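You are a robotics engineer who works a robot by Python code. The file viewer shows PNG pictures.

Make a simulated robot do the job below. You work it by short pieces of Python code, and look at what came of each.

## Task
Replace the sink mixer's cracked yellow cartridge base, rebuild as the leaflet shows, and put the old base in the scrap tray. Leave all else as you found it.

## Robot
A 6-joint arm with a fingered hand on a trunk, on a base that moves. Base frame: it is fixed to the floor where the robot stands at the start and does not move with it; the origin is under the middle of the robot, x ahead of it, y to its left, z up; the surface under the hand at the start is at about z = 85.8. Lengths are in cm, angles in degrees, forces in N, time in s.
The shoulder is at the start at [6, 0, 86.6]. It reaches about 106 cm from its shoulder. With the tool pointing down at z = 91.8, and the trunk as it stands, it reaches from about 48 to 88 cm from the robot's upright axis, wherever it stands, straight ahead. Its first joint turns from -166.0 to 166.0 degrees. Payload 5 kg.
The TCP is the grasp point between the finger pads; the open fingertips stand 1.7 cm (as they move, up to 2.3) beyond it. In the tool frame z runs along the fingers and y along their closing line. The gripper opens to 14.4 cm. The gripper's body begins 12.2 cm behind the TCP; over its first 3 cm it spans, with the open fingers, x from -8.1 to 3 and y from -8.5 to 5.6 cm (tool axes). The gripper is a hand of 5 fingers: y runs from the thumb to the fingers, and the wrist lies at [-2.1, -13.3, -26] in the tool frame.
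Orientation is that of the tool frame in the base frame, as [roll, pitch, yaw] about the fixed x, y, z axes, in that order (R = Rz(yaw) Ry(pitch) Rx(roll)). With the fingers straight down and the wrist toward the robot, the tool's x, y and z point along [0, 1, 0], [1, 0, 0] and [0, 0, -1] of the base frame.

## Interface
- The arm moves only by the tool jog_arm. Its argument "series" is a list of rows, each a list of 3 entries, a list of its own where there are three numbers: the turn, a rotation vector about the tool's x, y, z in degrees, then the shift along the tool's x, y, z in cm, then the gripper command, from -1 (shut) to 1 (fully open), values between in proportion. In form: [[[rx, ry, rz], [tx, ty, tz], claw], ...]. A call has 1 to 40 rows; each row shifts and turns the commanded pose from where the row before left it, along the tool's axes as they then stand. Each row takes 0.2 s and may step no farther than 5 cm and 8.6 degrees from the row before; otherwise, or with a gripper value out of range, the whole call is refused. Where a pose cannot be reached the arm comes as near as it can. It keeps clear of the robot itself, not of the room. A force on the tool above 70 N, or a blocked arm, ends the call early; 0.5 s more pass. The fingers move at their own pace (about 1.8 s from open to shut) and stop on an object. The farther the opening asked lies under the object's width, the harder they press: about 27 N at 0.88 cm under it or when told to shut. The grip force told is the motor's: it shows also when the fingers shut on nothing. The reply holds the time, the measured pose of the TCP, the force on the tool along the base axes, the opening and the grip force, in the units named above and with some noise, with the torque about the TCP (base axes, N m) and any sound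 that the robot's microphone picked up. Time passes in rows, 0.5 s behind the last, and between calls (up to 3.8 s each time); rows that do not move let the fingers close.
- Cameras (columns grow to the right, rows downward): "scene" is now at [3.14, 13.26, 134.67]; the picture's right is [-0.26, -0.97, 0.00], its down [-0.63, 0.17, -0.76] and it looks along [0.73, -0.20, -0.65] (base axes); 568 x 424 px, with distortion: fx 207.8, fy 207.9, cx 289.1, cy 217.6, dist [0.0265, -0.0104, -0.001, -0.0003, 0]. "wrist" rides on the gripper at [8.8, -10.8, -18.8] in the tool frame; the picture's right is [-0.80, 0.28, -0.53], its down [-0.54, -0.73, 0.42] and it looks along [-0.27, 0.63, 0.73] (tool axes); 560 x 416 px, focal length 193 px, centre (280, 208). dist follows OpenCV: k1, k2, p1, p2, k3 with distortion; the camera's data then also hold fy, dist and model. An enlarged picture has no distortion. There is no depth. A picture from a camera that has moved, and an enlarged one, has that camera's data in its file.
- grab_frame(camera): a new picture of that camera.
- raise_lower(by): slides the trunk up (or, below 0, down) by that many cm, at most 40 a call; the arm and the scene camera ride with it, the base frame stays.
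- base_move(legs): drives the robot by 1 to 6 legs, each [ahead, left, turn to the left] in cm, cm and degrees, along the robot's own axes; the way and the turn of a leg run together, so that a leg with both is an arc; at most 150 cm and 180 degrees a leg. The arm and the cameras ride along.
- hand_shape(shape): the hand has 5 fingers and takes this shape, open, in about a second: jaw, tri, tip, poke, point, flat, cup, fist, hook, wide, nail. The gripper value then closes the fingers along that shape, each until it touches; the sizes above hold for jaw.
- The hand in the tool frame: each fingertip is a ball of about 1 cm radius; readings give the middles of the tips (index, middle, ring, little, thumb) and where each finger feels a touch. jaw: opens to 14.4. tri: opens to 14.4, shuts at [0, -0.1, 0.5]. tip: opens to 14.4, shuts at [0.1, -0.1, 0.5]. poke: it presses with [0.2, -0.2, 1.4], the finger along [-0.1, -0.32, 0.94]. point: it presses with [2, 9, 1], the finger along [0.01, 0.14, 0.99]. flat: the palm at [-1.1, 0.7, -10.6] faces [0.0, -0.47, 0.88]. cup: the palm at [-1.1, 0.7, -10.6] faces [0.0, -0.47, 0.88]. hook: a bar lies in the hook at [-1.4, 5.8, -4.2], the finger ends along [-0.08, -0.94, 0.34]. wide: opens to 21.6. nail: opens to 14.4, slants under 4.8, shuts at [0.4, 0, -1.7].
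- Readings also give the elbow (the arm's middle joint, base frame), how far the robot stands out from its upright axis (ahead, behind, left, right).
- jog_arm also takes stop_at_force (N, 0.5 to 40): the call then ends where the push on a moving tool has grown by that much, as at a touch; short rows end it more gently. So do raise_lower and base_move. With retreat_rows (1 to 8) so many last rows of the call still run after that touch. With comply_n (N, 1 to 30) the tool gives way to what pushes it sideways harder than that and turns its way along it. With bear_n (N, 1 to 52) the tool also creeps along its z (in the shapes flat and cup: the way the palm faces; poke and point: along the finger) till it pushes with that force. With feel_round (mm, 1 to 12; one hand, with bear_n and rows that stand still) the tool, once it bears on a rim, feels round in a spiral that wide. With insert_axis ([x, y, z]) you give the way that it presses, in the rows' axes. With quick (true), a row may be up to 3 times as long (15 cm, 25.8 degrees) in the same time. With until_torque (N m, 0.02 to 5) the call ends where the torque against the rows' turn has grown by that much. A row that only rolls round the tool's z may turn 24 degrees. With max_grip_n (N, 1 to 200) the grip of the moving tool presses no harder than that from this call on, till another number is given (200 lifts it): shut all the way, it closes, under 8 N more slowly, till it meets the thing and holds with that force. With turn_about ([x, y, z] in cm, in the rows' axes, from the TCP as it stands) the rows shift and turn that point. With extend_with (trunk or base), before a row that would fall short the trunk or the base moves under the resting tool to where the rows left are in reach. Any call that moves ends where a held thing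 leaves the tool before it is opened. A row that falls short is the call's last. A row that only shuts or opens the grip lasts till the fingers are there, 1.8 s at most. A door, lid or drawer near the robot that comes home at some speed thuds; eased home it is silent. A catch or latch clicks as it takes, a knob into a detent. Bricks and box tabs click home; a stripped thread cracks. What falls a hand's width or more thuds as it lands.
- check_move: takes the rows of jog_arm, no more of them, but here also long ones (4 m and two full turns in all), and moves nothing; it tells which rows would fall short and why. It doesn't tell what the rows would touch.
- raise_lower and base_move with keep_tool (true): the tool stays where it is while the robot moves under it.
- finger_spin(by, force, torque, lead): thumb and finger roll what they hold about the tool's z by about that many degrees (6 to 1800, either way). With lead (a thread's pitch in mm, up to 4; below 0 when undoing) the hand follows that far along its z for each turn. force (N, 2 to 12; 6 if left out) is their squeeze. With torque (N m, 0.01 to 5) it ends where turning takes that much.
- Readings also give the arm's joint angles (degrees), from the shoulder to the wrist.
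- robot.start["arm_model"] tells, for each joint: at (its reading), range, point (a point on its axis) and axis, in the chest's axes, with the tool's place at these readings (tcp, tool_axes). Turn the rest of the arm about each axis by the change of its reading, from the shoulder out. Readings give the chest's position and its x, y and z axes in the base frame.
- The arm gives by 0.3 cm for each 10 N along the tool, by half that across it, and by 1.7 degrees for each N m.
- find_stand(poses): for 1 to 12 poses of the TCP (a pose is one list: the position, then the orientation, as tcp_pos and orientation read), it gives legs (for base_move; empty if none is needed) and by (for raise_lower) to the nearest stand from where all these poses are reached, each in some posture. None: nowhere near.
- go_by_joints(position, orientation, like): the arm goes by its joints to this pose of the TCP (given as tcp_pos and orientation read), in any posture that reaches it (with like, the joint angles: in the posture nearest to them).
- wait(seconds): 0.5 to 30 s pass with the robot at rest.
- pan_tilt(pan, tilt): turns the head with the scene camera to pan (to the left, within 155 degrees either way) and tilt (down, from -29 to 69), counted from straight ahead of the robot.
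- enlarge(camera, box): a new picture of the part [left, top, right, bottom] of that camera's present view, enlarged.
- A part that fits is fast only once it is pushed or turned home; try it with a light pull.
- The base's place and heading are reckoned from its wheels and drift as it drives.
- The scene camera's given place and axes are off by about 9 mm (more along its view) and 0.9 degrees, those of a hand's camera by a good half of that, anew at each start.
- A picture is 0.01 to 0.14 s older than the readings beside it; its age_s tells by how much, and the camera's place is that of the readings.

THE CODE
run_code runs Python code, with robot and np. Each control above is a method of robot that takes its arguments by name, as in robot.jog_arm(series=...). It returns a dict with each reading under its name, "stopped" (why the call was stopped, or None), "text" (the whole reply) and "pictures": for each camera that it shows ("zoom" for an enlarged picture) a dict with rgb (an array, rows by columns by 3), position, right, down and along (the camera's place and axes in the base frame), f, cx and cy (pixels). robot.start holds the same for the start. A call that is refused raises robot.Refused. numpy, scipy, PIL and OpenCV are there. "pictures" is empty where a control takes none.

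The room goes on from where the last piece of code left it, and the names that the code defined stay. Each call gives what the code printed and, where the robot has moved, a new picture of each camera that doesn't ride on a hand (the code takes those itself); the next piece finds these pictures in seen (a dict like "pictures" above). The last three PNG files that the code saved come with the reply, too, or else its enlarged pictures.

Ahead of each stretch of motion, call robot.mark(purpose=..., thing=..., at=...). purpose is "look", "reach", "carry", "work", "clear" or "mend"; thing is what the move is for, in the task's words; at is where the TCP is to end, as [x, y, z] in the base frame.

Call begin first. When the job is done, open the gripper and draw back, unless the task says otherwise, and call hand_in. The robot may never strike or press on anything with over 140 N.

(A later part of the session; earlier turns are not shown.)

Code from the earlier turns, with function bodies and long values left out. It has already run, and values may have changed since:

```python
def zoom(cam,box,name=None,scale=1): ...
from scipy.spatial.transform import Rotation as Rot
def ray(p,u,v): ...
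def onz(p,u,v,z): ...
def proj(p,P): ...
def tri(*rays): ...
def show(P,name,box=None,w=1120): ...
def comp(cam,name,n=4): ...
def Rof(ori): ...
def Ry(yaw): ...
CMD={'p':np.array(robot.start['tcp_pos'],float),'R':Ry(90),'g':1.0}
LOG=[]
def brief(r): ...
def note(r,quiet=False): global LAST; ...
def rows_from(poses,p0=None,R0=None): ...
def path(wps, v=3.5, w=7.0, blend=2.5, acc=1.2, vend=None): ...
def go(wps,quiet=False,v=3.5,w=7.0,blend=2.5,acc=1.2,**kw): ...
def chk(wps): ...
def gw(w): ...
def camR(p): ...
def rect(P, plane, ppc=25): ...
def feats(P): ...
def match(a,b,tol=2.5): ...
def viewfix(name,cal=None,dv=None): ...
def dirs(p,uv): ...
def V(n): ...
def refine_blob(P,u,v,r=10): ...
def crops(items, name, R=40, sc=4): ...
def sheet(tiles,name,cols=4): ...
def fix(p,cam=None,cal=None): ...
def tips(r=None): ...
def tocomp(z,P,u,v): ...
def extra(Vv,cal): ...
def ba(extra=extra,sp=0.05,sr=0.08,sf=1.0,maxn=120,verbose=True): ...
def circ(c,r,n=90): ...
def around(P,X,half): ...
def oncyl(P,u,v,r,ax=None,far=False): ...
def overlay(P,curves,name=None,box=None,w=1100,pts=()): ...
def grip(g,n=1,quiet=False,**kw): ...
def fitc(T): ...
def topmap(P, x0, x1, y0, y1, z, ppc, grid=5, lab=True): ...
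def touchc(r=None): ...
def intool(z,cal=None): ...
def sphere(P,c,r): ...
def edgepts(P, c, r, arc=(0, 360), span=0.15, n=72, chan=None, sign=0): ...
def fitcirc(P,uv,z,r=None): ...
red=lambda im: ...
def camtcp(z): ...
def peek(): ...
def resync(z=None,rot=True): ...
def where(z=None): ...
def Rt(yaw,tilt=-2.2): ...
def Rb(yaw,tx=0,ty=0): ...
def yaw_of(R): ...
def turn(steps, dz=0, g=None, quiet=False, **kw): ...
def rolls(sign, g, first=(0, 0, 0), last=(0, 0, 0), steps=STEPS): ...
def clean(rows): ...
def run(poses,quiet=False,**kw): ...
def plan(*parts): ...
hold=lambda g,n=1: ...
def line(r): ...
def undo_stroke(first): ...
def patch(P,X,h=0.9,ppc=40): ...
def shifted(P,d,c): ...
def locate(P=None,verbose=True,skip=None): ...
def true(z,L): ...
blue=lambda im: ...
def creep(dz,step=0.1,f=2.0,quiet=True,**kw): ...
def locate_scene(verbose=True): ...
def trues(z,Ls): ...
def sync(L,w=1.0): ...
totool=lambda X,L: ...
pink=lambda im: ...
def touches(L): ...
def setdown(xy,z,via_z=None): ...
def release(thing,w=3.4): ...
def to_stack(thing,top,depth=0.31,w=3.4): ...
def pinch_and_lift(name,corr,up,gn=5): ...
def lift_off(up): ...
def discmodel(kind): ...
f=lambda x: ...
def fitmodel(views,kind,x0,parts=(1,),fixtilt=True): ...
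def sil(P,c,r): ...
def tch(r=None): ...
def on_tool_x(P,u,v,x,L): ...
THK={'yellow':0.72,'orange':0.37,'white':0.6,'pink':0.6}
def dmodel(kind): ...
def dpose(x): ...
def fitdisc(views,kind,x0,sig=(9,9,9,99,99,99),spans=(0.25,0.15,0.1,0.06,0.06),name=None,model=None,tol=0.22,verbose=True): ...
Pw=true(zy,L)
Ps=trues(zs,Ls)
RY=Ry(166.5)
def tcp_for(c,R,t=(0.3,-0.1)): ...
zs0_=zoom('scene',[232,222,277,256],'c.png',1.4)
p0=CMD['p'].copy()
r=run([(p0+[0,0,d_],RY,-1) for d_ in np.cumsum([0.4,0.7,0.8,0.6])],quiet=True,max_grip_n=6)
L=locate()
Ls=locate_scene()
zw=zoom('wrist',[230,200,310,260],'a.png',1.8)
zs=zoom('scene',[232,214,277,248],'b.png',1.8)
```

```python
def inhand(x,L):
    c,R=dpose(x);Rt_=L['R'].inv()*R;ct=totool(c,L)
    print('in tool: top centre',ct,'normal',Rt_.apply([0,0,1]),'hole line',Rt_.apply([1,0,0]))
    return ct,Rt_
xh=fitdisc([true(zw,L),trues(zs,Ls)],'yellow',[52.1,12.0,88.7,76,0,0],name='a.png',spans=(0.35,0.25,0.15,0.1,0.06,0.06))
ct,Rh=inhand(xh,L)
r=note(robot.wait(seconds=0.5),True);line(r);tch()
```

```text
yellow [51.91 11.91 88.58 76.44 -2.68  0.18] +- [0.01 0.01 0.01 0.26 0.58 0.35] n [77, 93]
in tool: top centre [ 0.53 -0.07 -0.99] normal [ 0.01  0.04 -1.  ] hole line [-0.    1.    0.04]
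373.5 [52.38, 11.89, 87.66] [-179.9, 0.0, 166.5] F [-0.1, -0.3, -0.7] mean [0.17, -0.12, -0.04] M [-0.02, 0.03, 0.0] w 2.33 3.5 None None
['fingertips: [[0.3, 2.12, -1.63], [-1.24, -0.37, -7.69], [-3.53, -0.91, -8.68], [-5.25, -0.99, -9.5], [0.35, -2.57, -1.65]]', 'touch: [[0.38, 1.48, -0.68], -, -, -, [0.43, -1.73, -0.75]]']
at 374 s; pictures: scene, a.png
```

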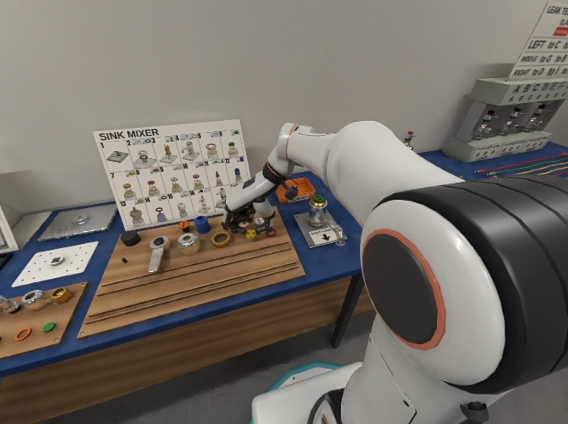

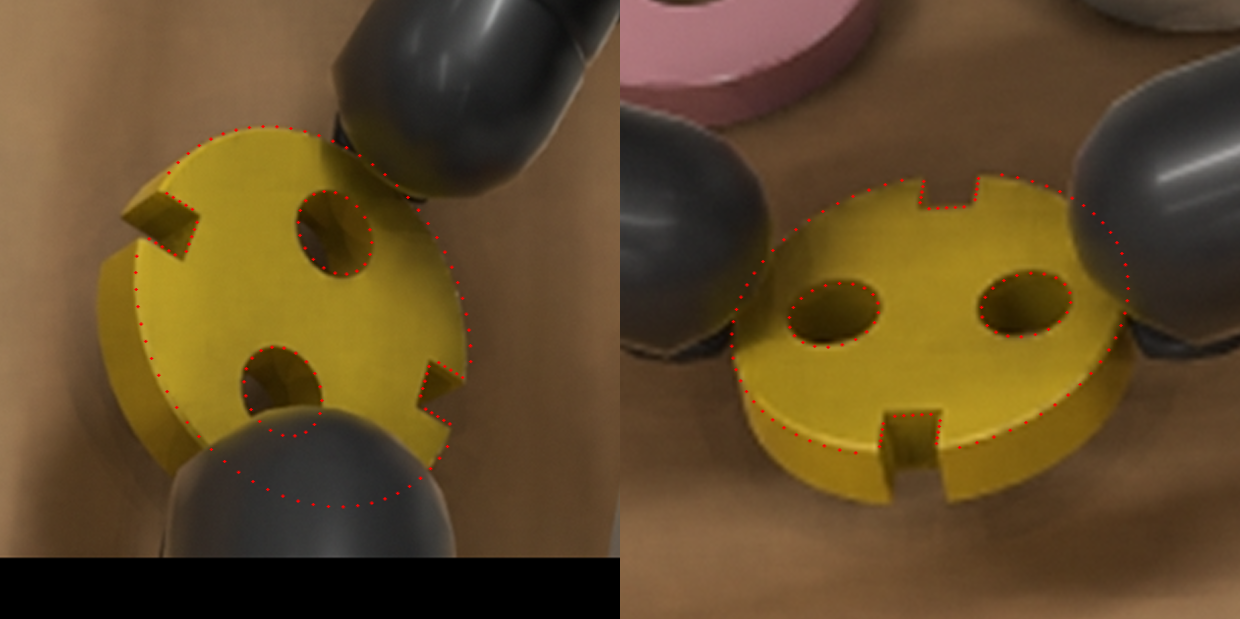

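```python
CMD['p']=L['p'].copy()
def pose_for(top,ct,Rh,ang=3.7):
    R=Rot.from_euler('z',ang,degrees=True)*Rh.inv();return np.array(top)-R.apply(ct),R
p1,R1=pose_for((54.24,-9.85,99.85),ct,Rh);print(p1,R1.as_euler('xyz',degrees=True))
r=go([(CMD['p']+[0,-1,6],Ry(155),None),((53.6,-4,101),Ry(105),None),(p1+[0,0.05,1.6],R1,None),(p1+[0,0.05,0],R1,None)],quiet=True,v=2.6,acc=0.6,blend=3,max_grip_n=6);line(r);tch()
def look_stack(kind,x0,sz=(298,164,342,197),spans=(0.3,0.2,0.12,0.08,0.06),**kw):
    global L,Ls,zw,zs,Pw,Ps
    L=locate();Ls=locate_scene(False)
    zw=zoom('wrist',[235,200,315,260],'a.png',1.8);zs=zoom('scene',list(sz),'b.png',1.8)
    Pw=true(zw,L);Ps=trues(zs,Ls)
    if x0 is None:
        c=L['p']+L['R'].apply(ct);e=(L['R']*Rh).as_euler('zxy',degrees=True);x0=np.r_[c,e]
    x=fitdisc([Pw,Ps],kind,x0,name='c.png',spans=spans,**kw);inhand(x,L);return x
xh=look_stack('yellow',None)
```

```text
[ 54.39 -10.37  98.86] [177.53  -0.42  93.71]
377.4 [54.43, -10.29, 98.9] [177.5, -0.3, 94.1] F [0.8, -0.6, 0.3] mean None M [0.0, 0.0, 0.02] w 2.26 3.0 None None
['fingertips: [[0.24, 2.1, -1.52], [-1.23, -0.56, -7.74], [-3.58, -0.78, -8.72], [-5.25, -0.95, -9.63], [0.35, -2.57, -1.65]]', 'touch: [[0.52, 1.52, -0.6], -, -, -, [0.48, -1.67, -0.72]]']
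located [ 54.46 -10.43  98.83] [177.6   -0.35  93.97] +- [0.01 0.01 0.02] reading [ 54.43 -10.29  98.9 ] n 509 ['BR', 'FR', 'pBL', 'pFL', 'pFR'] d [ 0.05 -0.08  0.11  0.03 -0.04 -0.01]
yellow [54.29 -9.89 99.75  3.1   1.    0.12] +- [0.01 0.01 0.01 0.3  0.37 0.46] n [93, 71]
in tool: top centre [ 0.56 -0.09 -0.93] normal [-0.01  0.04 -1.  ] hole line [-0.02  1.    0.04]
at 377 s; pictures: scene, a.png, b.png, c.png
```

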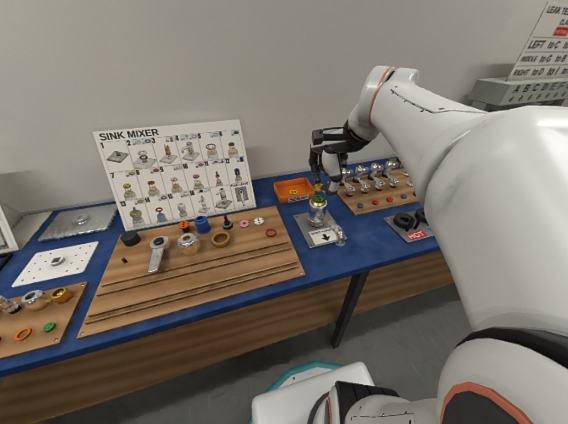

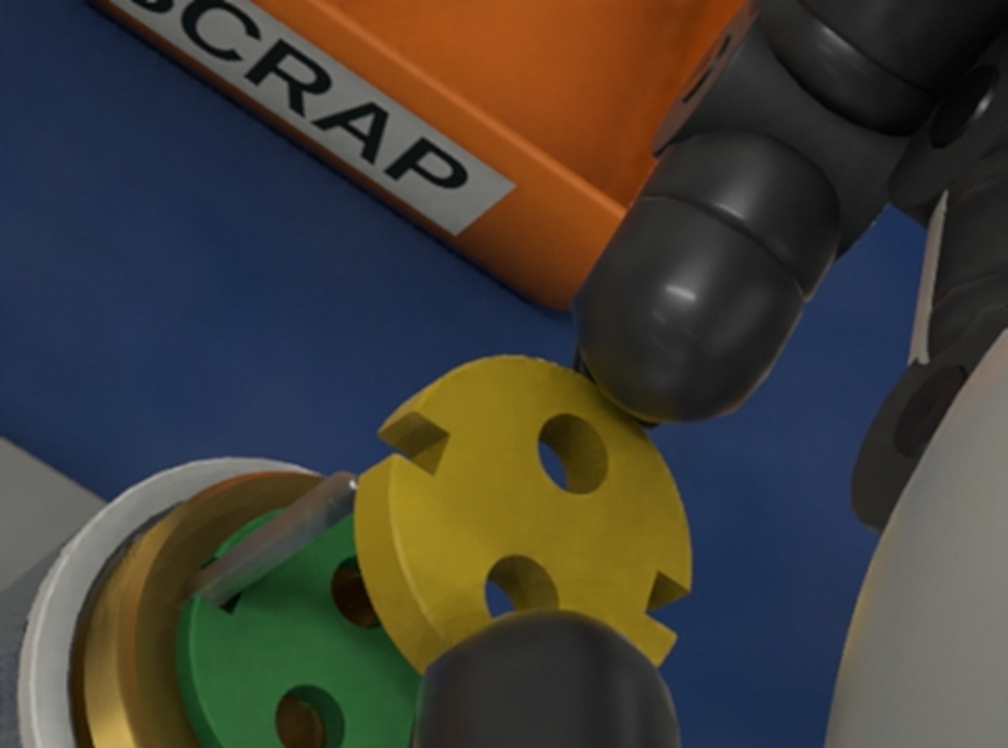

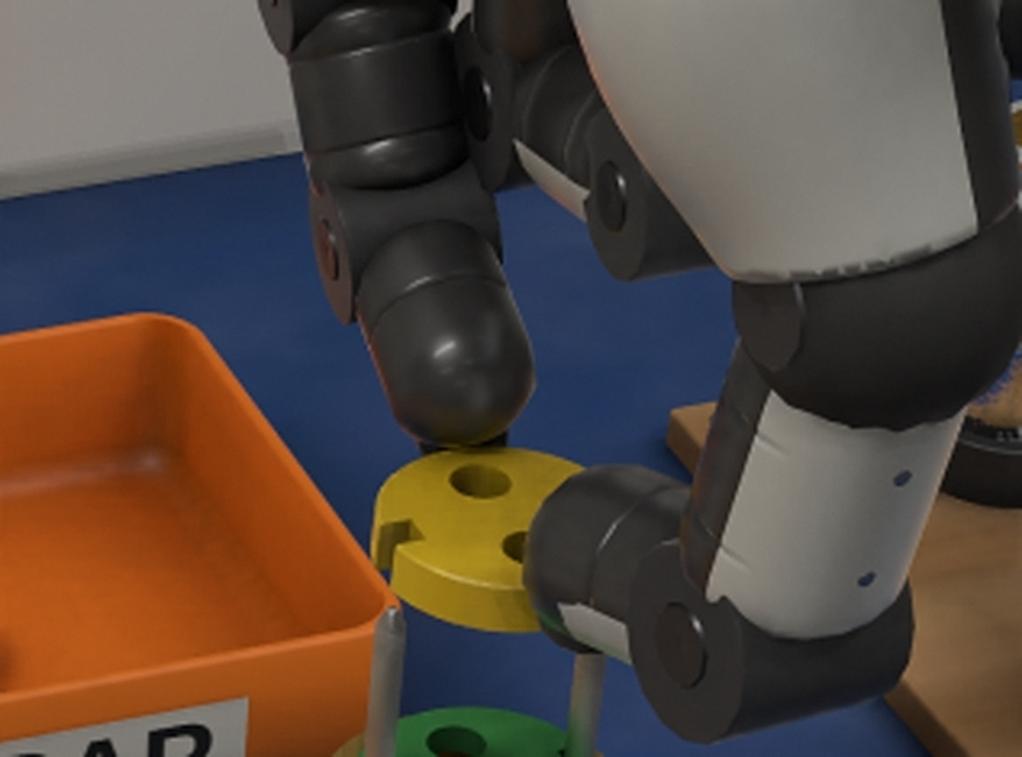

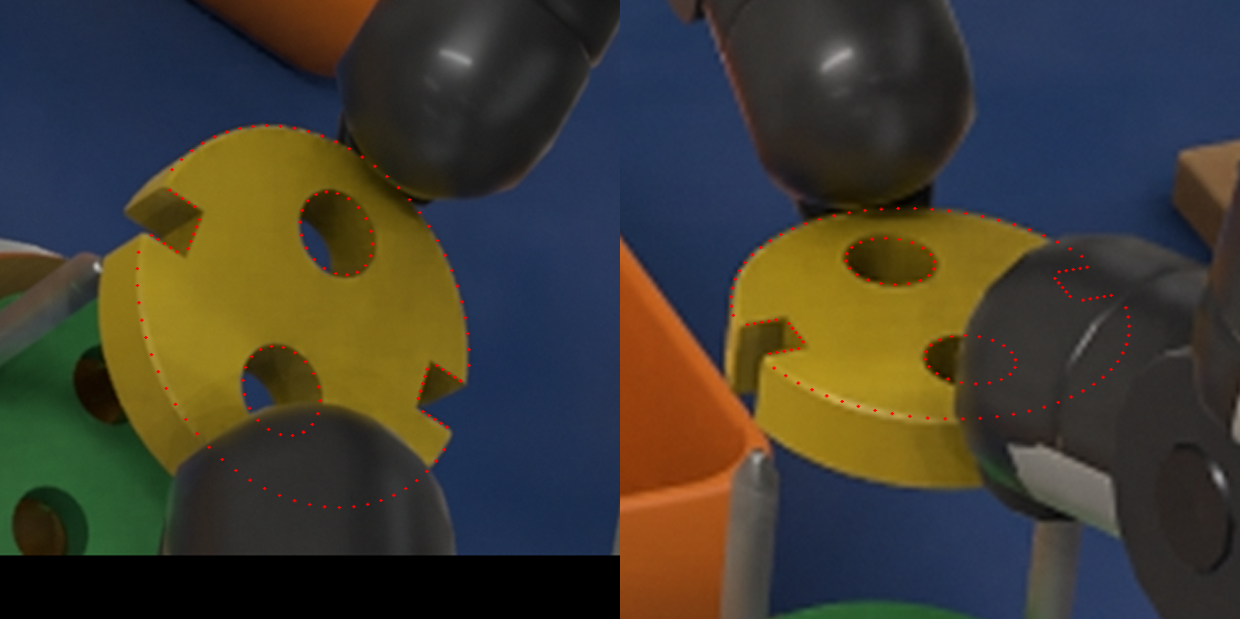

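```python
Lg=dict(p=np.array([52.44,11.9,85.1]),R=RY);Pg=trues(zs0_,Ls)
for x in(-0.3,-1.2): print(on_tool_x(Pg,322/1.4,82/1.4,x,Lg),on_tool_x(Pg,325/1.4,124/1.4,x,Lg),on_tool_x(Pg,95/1.4,115/1.4,x,Lg),on_tool_x(Pg,100/1.4,160/1.4,x,Lg))
X,e=tri(ray(Pw,918/1.8,415/1.8),ray(Ps,610/1.8,195/1.8));print(totool(X,L),e)
print(totool(tri(ray(Pw,355/1.8,483/1.8),ray(Ps,392/1.8,609/1.8))[0],L),tri(ray(Pw,355/1.8,483/1.8),ray(Ps,392/1.8,609/1.8)))
```

```text
[-0.3  -0.03 -5.31] [-0.3   0.04 -4.32] [-0.3   3.94 -4.65] [-0.3   4.03 -3.57]
[-1.2   0.18 -4.47] [-1.2   0.26 -3.46] [-1.2   4.23 -3.8 ] [-1.2   4.33 -2.7 ]
[-0.14 -0.27 -5.5 ] [0.024313789826438045, 0.024313789826431162]
[ 2.07 -0.16  0.15] (array([54.16, -8.38, 98.68]), [0.006806466869139966, 0.006806466869139902])
at 377 s; pictures: none, as the robot has not moved
```

```python
PC2=np.array([54.235,-9.855])
def correct(x,ang=3.7,level=0.0):
    # command change that brings the fitted disc onto the pins' centre and line
    c,R=dpose(x);dR=Rot.from_euler('z',ang-x[3],degrees=True)*Rot.from_euler('xy',[-x[4]*level,-x[5]*level],degrees=True)
    arm=L['p']-c
    d=np.r_[PC2-c[:2],0]+dR.apply(arm)-arm
    return CMD['p']+d,dR*CMD['R']
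p0,R0=correct(xh,level=0.5);print(p0-CMD['p'])
poses=[(p0+[0,0,-d_],R0,-1) for d_ in np.cumsum([0.0,0.1,0.12,0.12,0.12,0.12,0.12,0.15,0.15,0.15])]
r=run(poses,quiet=True,stop_at_force=3,max_grip_n=6);line(r);tch()
xh=look_stack('yellow',None,sz=(298,170,342,203))
```

```text
[-0.05  0.03  0.  ]
379.8 [54.17, -10.33, 97.57] [177.6, -0.1, 94.3] F [1.6, -1.4, 0.5] mean None M [0.02, 0.01, 0.01] w 2.29 2.9 None None
['fingertips: [[0.24, 2.1, -1.52], [-1.23, -0.56, -7.74], [-3.58, -0.78, -8.72], [-5.25, -0.95, -9.63], [0.35, -2.57, -1.65]]', 'touch: [[0.38, 1.45, -0.74], -, -, -, [0.43, -1.66, -0.66]]']
located [ 54.31 -10.37  97.59] [177.67  -0.    94.28] +- [0.01 0.01 0.02] reading [ 54.17 -10.33  97.57] n 494 ['BR', 'FR', 'pBL', 'pFL', 'pFR'] d [ 0.02 -0.07 -0.04  0.03  0.05 -0.06]
yellow [ 54.32 -10.1   98.12  10.22  18.77  -3.31] +- [0.03 0.02 0.04 0.64 0.59 0.98] n [43, 20]
in tool: top centre [ 0.27  0.05 -0.52] normal [-0.32 -0.04 -0.95] hole line [ 0.09  0.99 -0.07]
at 380 s; pictures: scene, a.png, b.png, c.png
```

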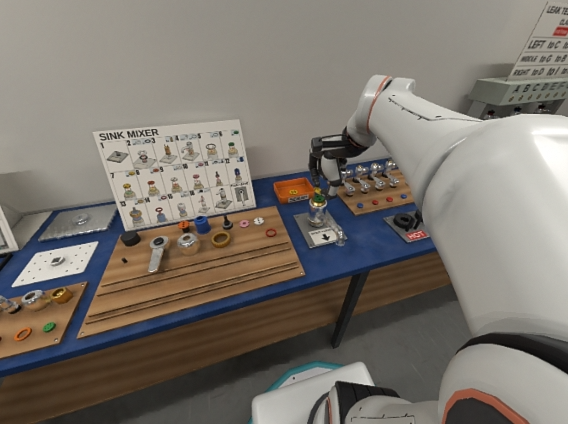

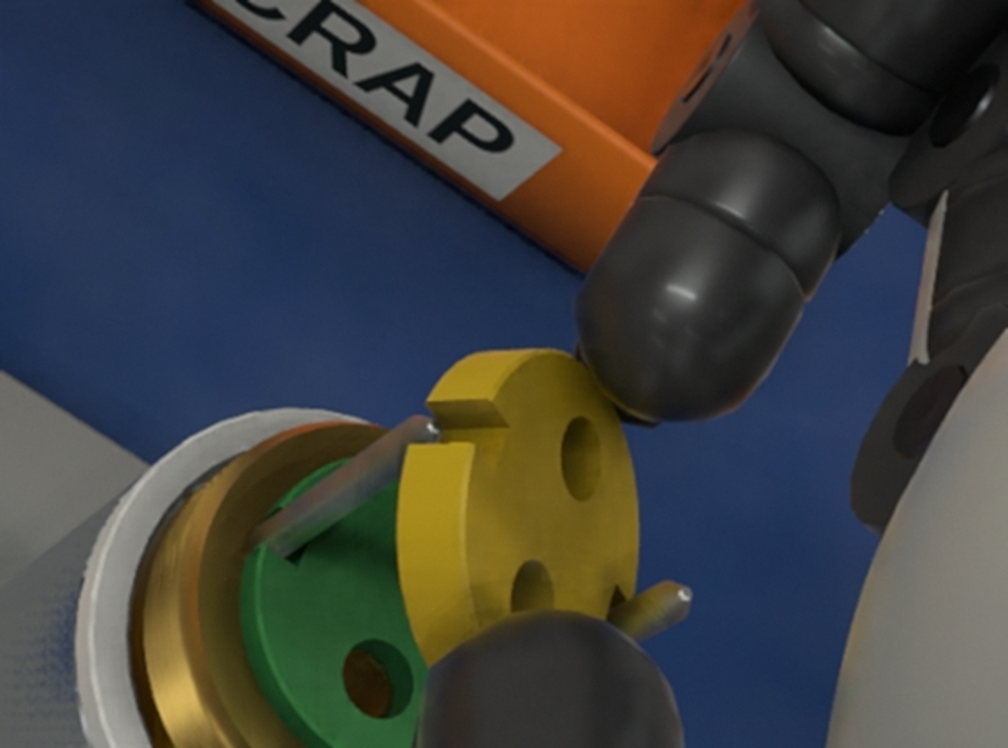

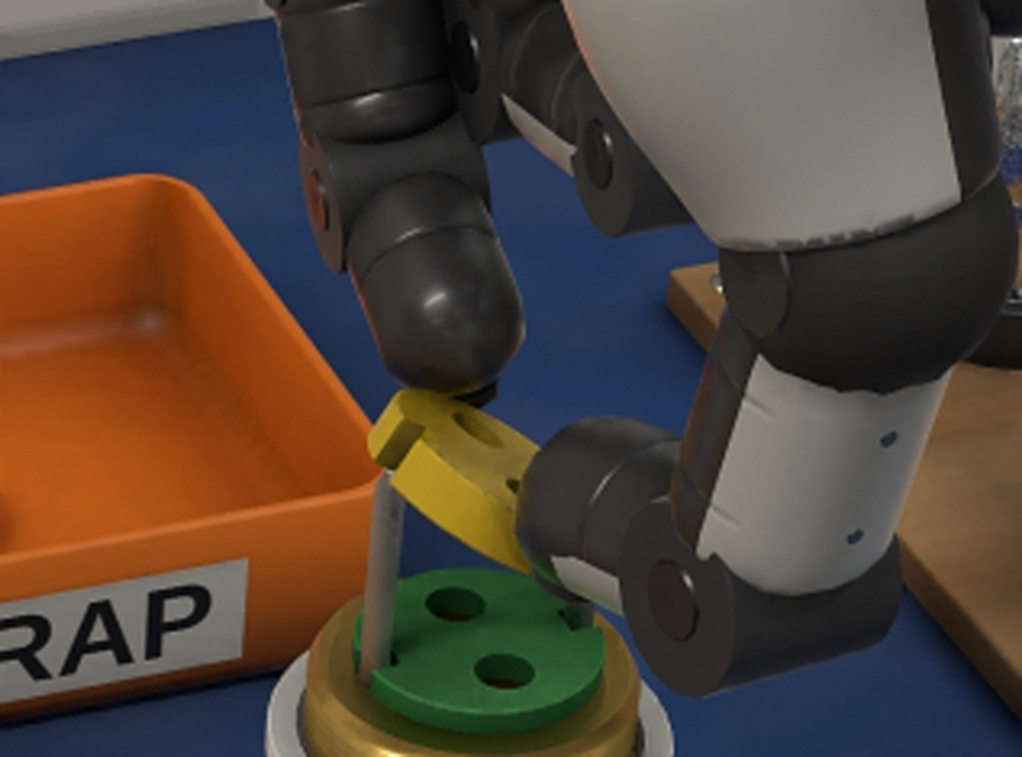

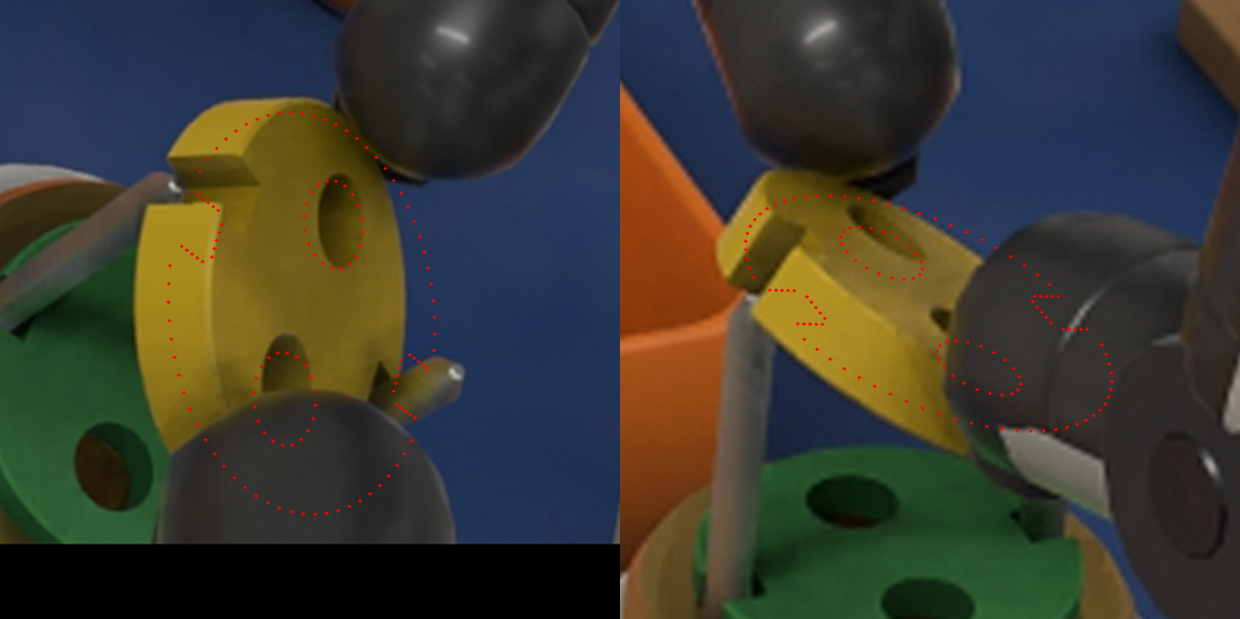

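```python
zw2=zoom('wrist',[255,218,300,252],'a.png',2);zs2=zoom('scene',[310,182,328,196],'b.png',2)
best=None
for tx in (30,35,40):
    x=fitdisc([Pw,Ps],'yellow',[54.17,-10.05,98.55,3,tx,0],spans=(0.2,0.15,0.1,0.08,0.06,0.06),tol=0.35,name='c.png')
inhand(x,L)
c,R=dpose(x)
for nm,pin in(('L',(54.15,-8.385)),('R',(54.34,-11.30))):
    for z_ in(98.68,98.4,98,97.5): print(nm,z_,R.inv().apply(np.r_[pin,z_]-c))
```

```text
yellow [54.13 -9.93 98.53  5.12 31.03  1.81] +- [0.02 0.01 0.02 0.45 0.32 0.45] n [86, 57]
yellow [54.13 -9.93 98.54  5.09 31.01  1.84] +- [0.02 0.01 0.02 0.46 0.32 0.47] n [86, 57]
yellow [54.13 -9.93 98.54  5.14 31.03  1.84] +- [0.02 0.01 0.02 0.45 0.32 0.46] n [86, 57]
in tool: top centre [ 0.45 -0.1  -0.95] normal [-0.52  0.02 -0.86] hole line [0.   1.   0.03]
L 98.68 [ 0.14  1.39 -0.67]
L 98.4 [ 0.13  1.25 -0.91]
L 98 [ 0.13  1.04 -1.26]
L 97.5 [ 0.12  0.78 -1.68]
R 98.68 [ 0.1  -1.11  0.83]
R 98.4 [ 0.1  -1.26  0.6 ]
R 98 [ 0.09 -1.46  0.25]
R 97.5 [ 0.09 -1.72 -0.18]
at 380 s; pictures: a.png, b.png, c.png
```

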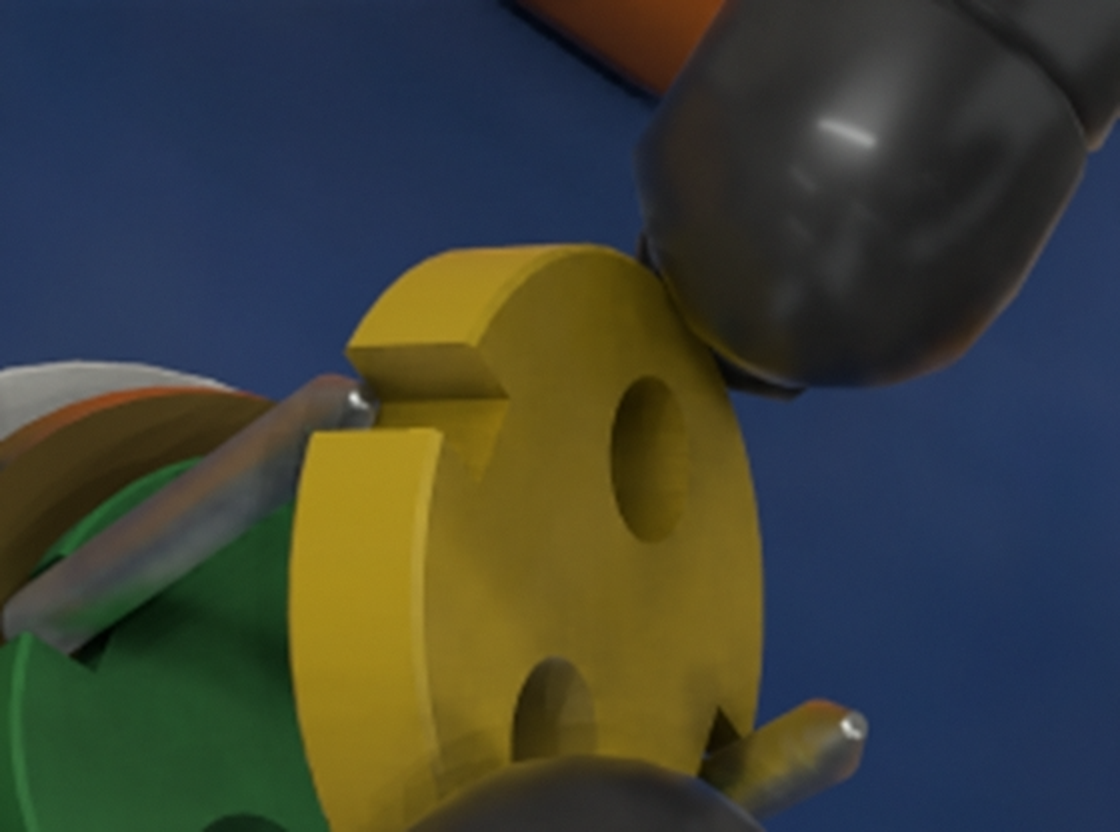

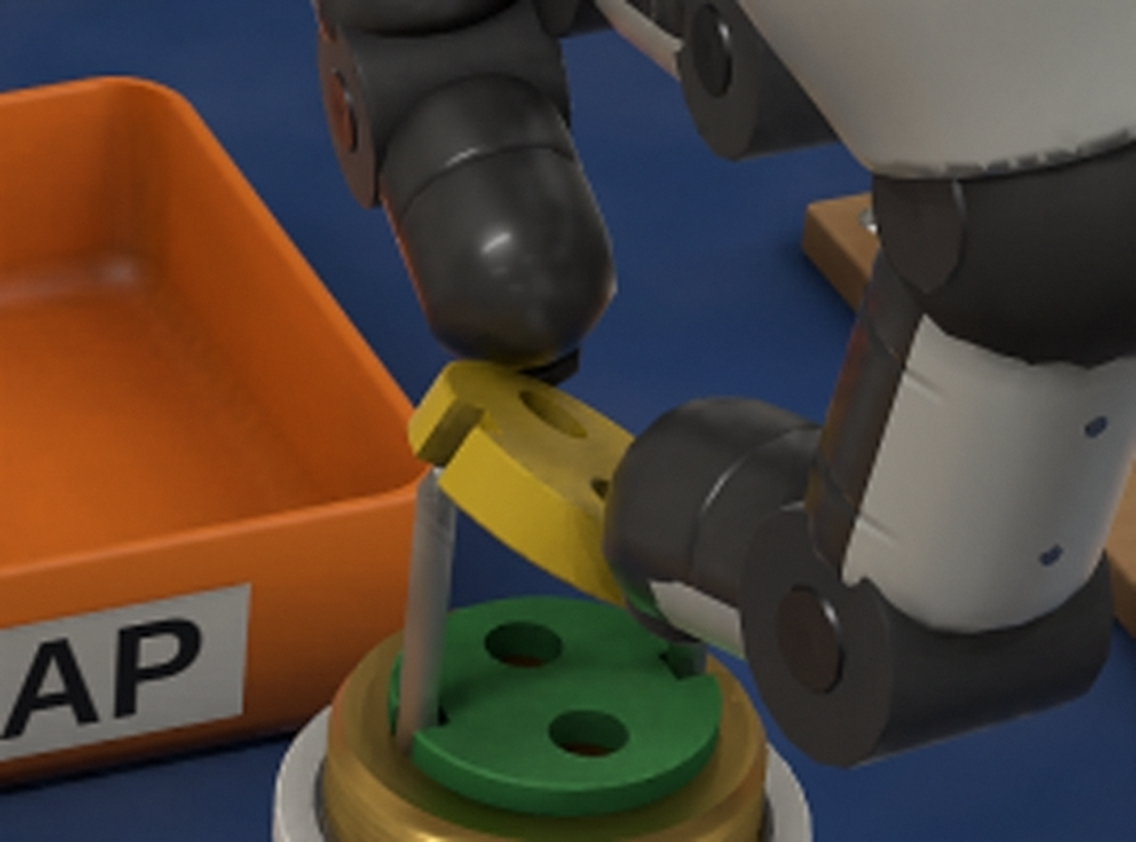

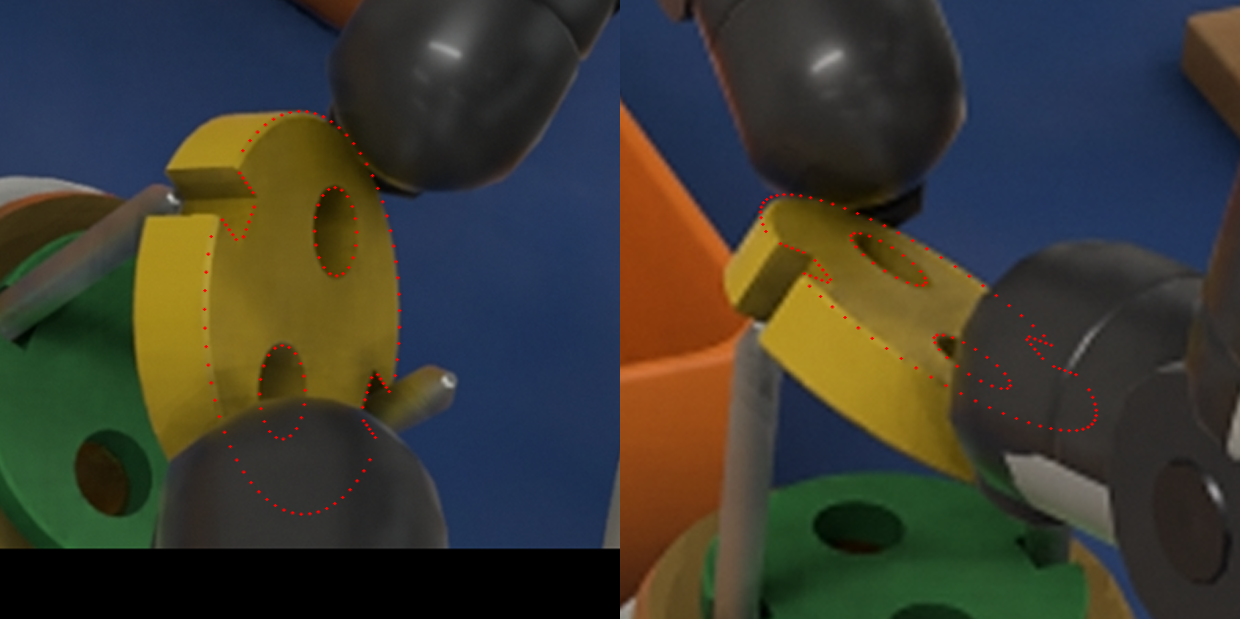

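```python
robot.mark(purpose='mend',thing='new yellow cartridge base',at=[54.43,-10.48,96.3])
dR=Rot.from_euler('z',-1.0,degrees=True);R0=dR*CMD['R'];p0=CMD['p']+[0.11,-0.11,0]
poses=[(p0+[0,0,-d_],R0,-1) for d_ in [0,0.0,0.15,0.35,0.5]]
r=run(poses,quiet=True,max_grip_n=6);line(r);tch()
ct,Rh=inhand(x,L)
x=look_stack('yellow',None,sz=(298,170,342,203),tol=0.35)
def pinsin(x,kind):
    c,R=dpose(x);t=THK[kind]
    for nm,pin in(('L',(54.15,-8.385)),('R',(54.34,-11.30))):
        o=R.inv().apply(np.r_[pin,98.68]-c);d=R.inv().apply([0,0,1.])
        print(nm,'tip',o,'axis at top',(o-d*o[2]/d[2])[:2],'at bottom',(o-d*(o[2]+t)/d[2])[:2])
pinsin(x,'yellow')
```

```text
381.0 [54.34, -10.46, 97.3] [177.5, -0.1, 93.3] F [-1.1, 0.0, 1.2] mean None M [-0.04, 0.01, 0.0] w 2.25 3.2 None None
['fingertips: [[0.33, 2.06, -1.61], [-1.23, -0.56, -7.74], [-3.58, -0.78, -8.72], [-5.25, -0.95, -9.63], [0.35, -2.57, -1.65]]', 'touch: [[0.5, 1.48, -0.65], -, -, -, [0.41, -1.73, -0.71]]']
in tool: top centre [ 0.45 -0.1  -0.95] normal [-0.52  0.02 -0.86] hole line [0.   1.   0.03]
located [ 54.47 -10.52  97.18] [177.7   -0.05  93.29] +- [0.01 0.01 0.02] reading [ 54.34 -10.46  97.3 ] n 469 ['BR', 'FR', 'pBL', 'pFL', 'pFR'] d [-0.03 -0.09  0.05 -0.   -0.03 -0.02]
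yellow [54.26 -9.98 98.15  2.64 24.94  1.31] +- [0.02 0.01 0.02 0.41 0.37 0.41] n [93, 70]
in tool: top centre [ 0.55 -0.14 -0.98] normal [-0.42  0.03 -0.91] hole line [-0.02  1.    0.04]
L tip [-0.04  1.67 -0.2 ] axis at top [-0.04  1.76] at bottom [-0.04  1.43]
R tip [ 0.03 -0.98  1.04] axis at top [ 0.03 -1.46] at bottom [ 0.03 -1.79]
at 381 s; pictures: scene, a.png, b.png, c.png
```

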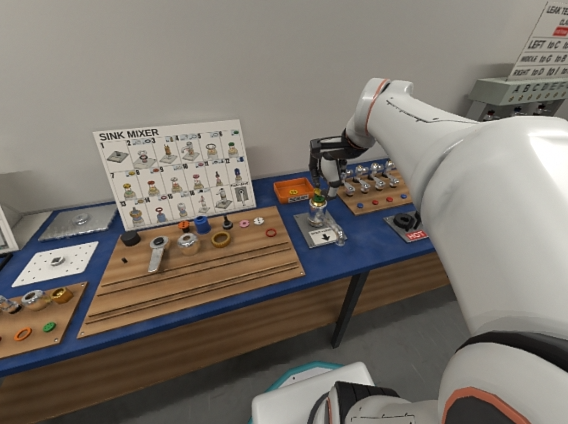

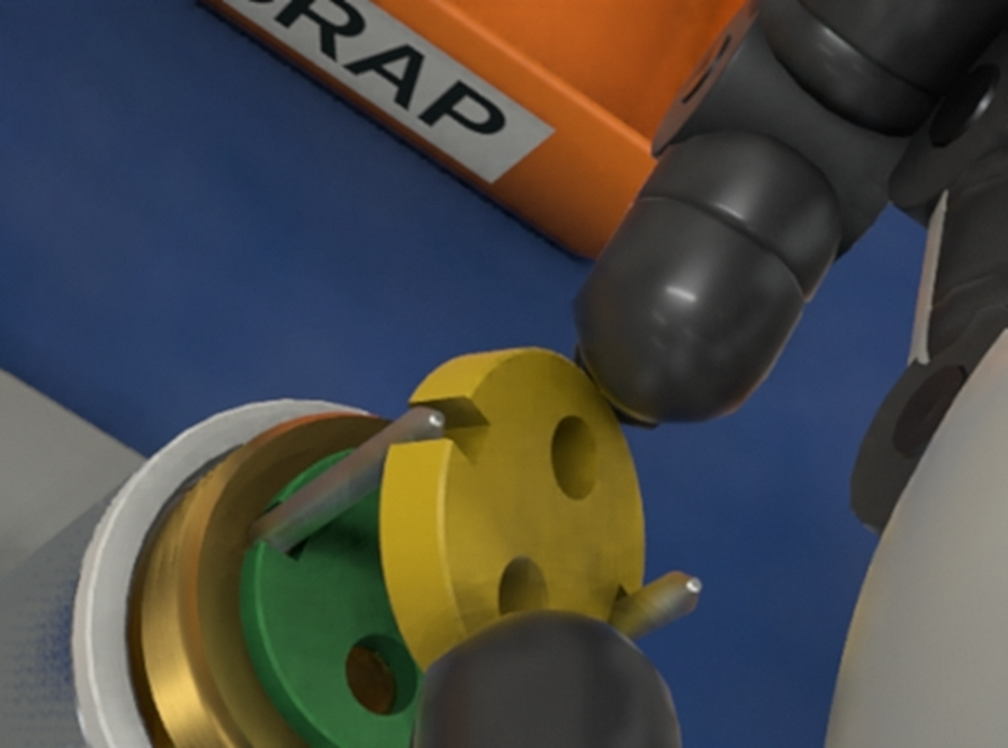

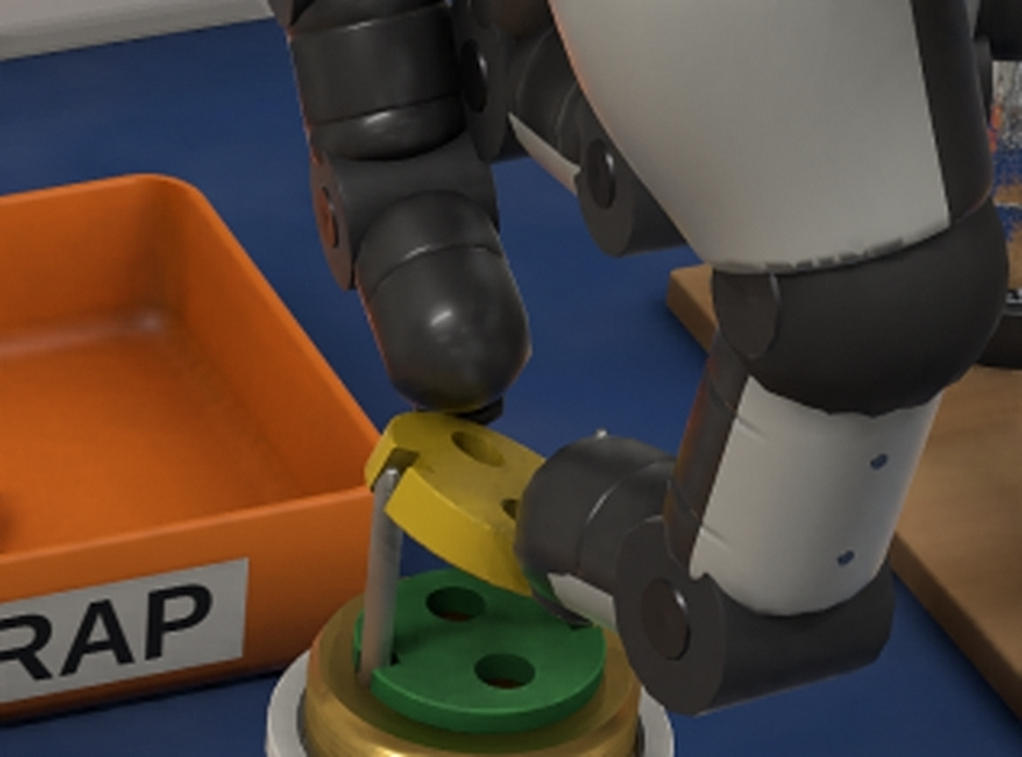

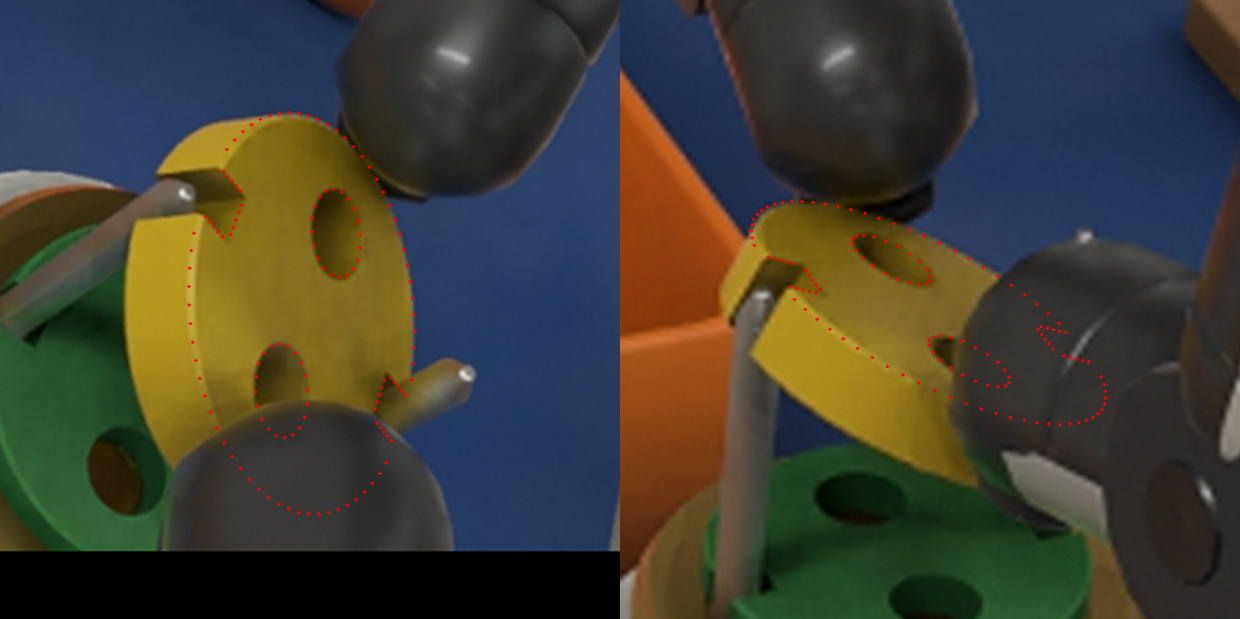

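```python
robot.mark(purpose='carry',thing='new yellow cartridge base',at=[54.44,-10.48,95.6])
R0=Rot.from_euler('z',0.6,degrees=True)*CMD['R'];p0=CMD['p']+[-0.03,0.0,0]
poses=[(p0+[0,0.04*d_/1.55,-d_],R0,-1) for d_ in np.cumsum([0.15,0.25,0.25,0.25,0.2,0.2,0.15,0.1])]
r=run(poses,quiet=True,stop_at_force=3.5,max_grip_n=6);line(r);tch()
L=locate();Ls=locate_scene(False)
zw=zoom('wrist',[235,200,315,260],'a.png',1.8);zs=zoom('scene',[298,174,342,207],'b.png',1.8)
Pw=true(zw,L);Ps=trues(zs,Ls)
x=fitdisc([Pw,Ps],'yellow',[54.24,-9.88,L['p'][2]+0.97,3.5,4,0],name='c.png',spans=(0.3,0.2,0.12,0.08,0.06),tol=0.3);pinsin(x,'yellow')
```

```text
STOPPED: stopped in row 6: the force on the tool changed by as much as was asked; the commanded pose now lies on the row's line, as far along as the tool got
382.6 [54.32, -10.44, 96.48] [177.6, -0.1, 93.8] F [0.3, -2.0, -0.6] mean None M [0.02, 0.0, 0.01] w 2.29 4.4 None stopped in row 6: the force on the tool changed by as much as was asked; the commanded pose now lies on the row's line, as far along as the tool got
['fingertips: [[0.36, 2.21, -1.6], [-1.23, -0.57, -7.8], [-3.64, -0.87, -8.77], [-5.25, -0.95, -9.63], [0.35, -2.57, -1.65]]', 'touch: [[0.54, 1.51, -0.67], -, -, -, [0.49, -1.66, -0.76]]']
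located [ 54.43 -10.49  96.33] [177.79  -0.08  93.76] +- [0.01 0.01 0.02] reading [ 54.32 -10.44  96.48] n 393 ['BR', 'FR', 'pBL', 'pFL', 'pFR'] d [ 0.09  0.01  0.1  -0.05  0.01 -0.03]
yellow [54.22 -9.8  97.31 17.66 16.24 -5.54] +- [0.03 0.02 0.04 0.57 0.51 0.93] n [39, 30]
L tip [0.58 1.64 0.92] axis at top [0.41 1.41] at bottom [0.28 1.24]
R tip [-0.09 -1.09  1.71] axis at top [-0.4  -1.51] at bottom [-0.54 -1.69]
at 383 s; pictures: scene, a.png, b.png, c.png
```

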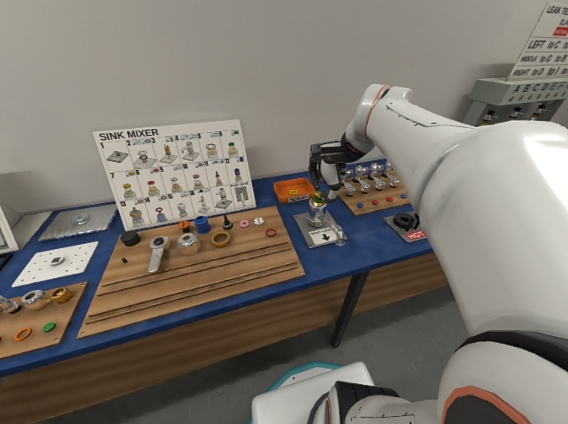

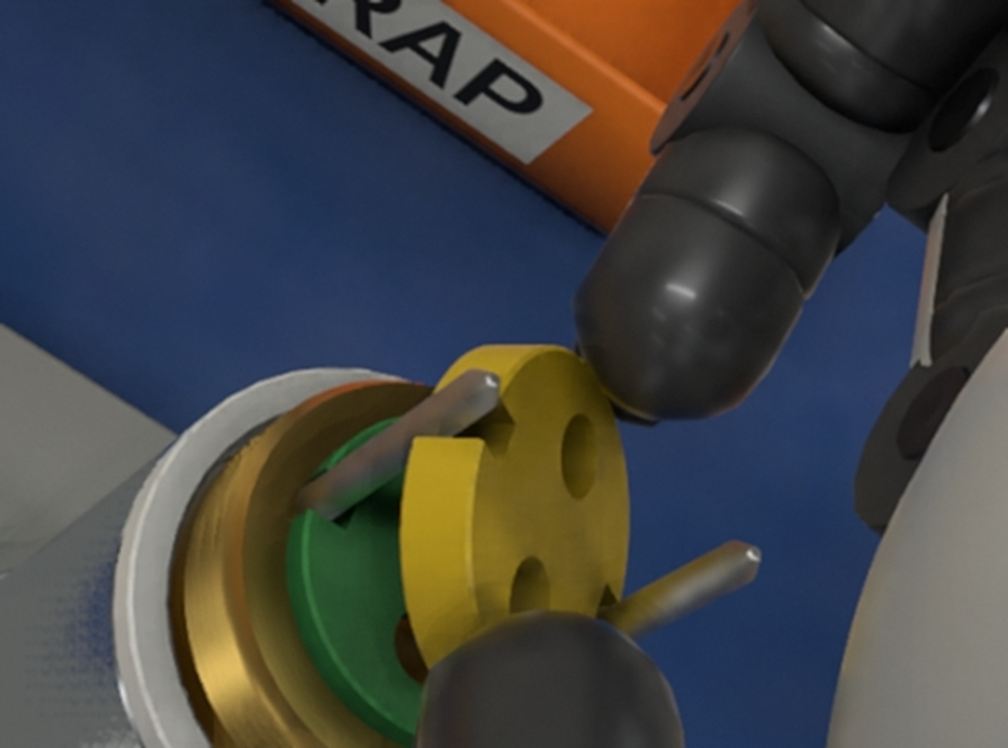

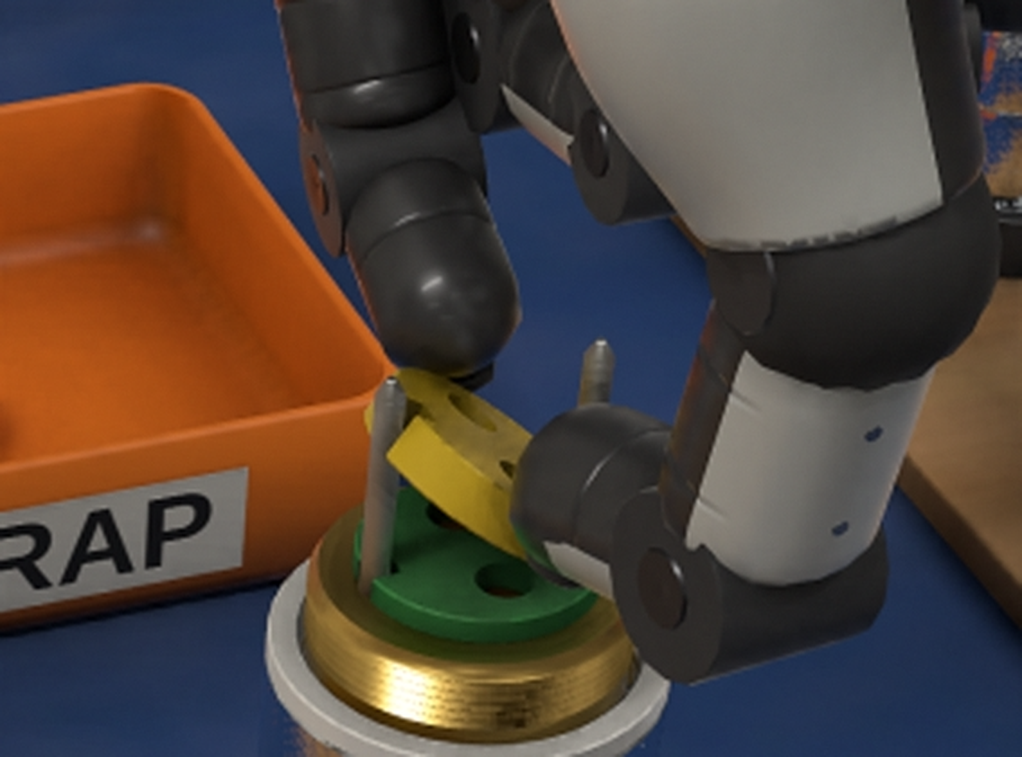

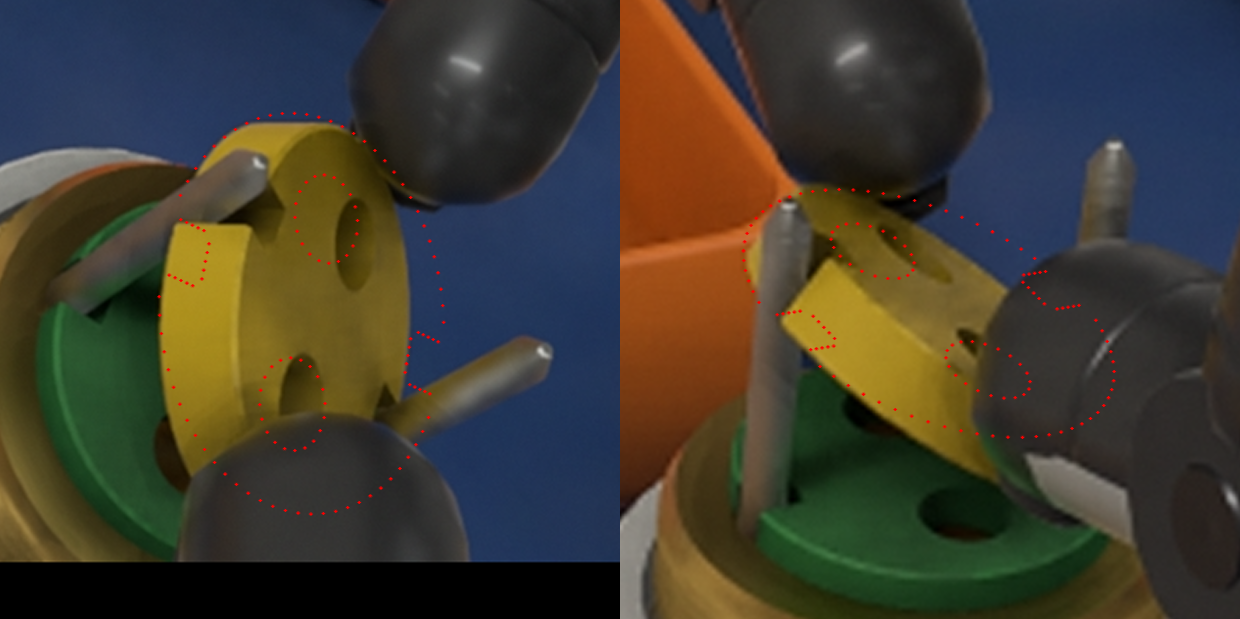

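```python
x=fitdisc([Pw,Ps],'yellow',[54.22,-10.0,97.28,4,34,1],name='c.png',spans=(0.2,0.15,0.1,0.08,0.06),tol=0.35);pinsin(x,'yellow');inhand(x,L)
c,R=dpose(x);print('low edge',c+R.apply([0.24,-1.65,-0.72]),'mid',c+R.apply([0,0,-0.36]))
```

```text
yellow [54.22 -9.99 97.34  4.53 34.8   2.55] +- [0.02 0.01 0.02 0.44 0.29 0.42] n [89, 64]
L tip [0.03 2.09 0.18] axis at top [0.03 1.96] at bottom [0.03 1.46]
R tip [ 0.03 -0.31  1.85] axis at top [ 0.03 -1.6 ] at bottom [ 0.03 -2.1 ]
in tool: top centre [ 0.51 -0.13 -1.02] normal [-0.57  0.03 -0.82] hole line [-0.    1.    0.04]
low edge [ 54.53 -10.92  95.8 ] mid [54.21 -9.79 97.04]
at 383 s; pictures: c.png
```

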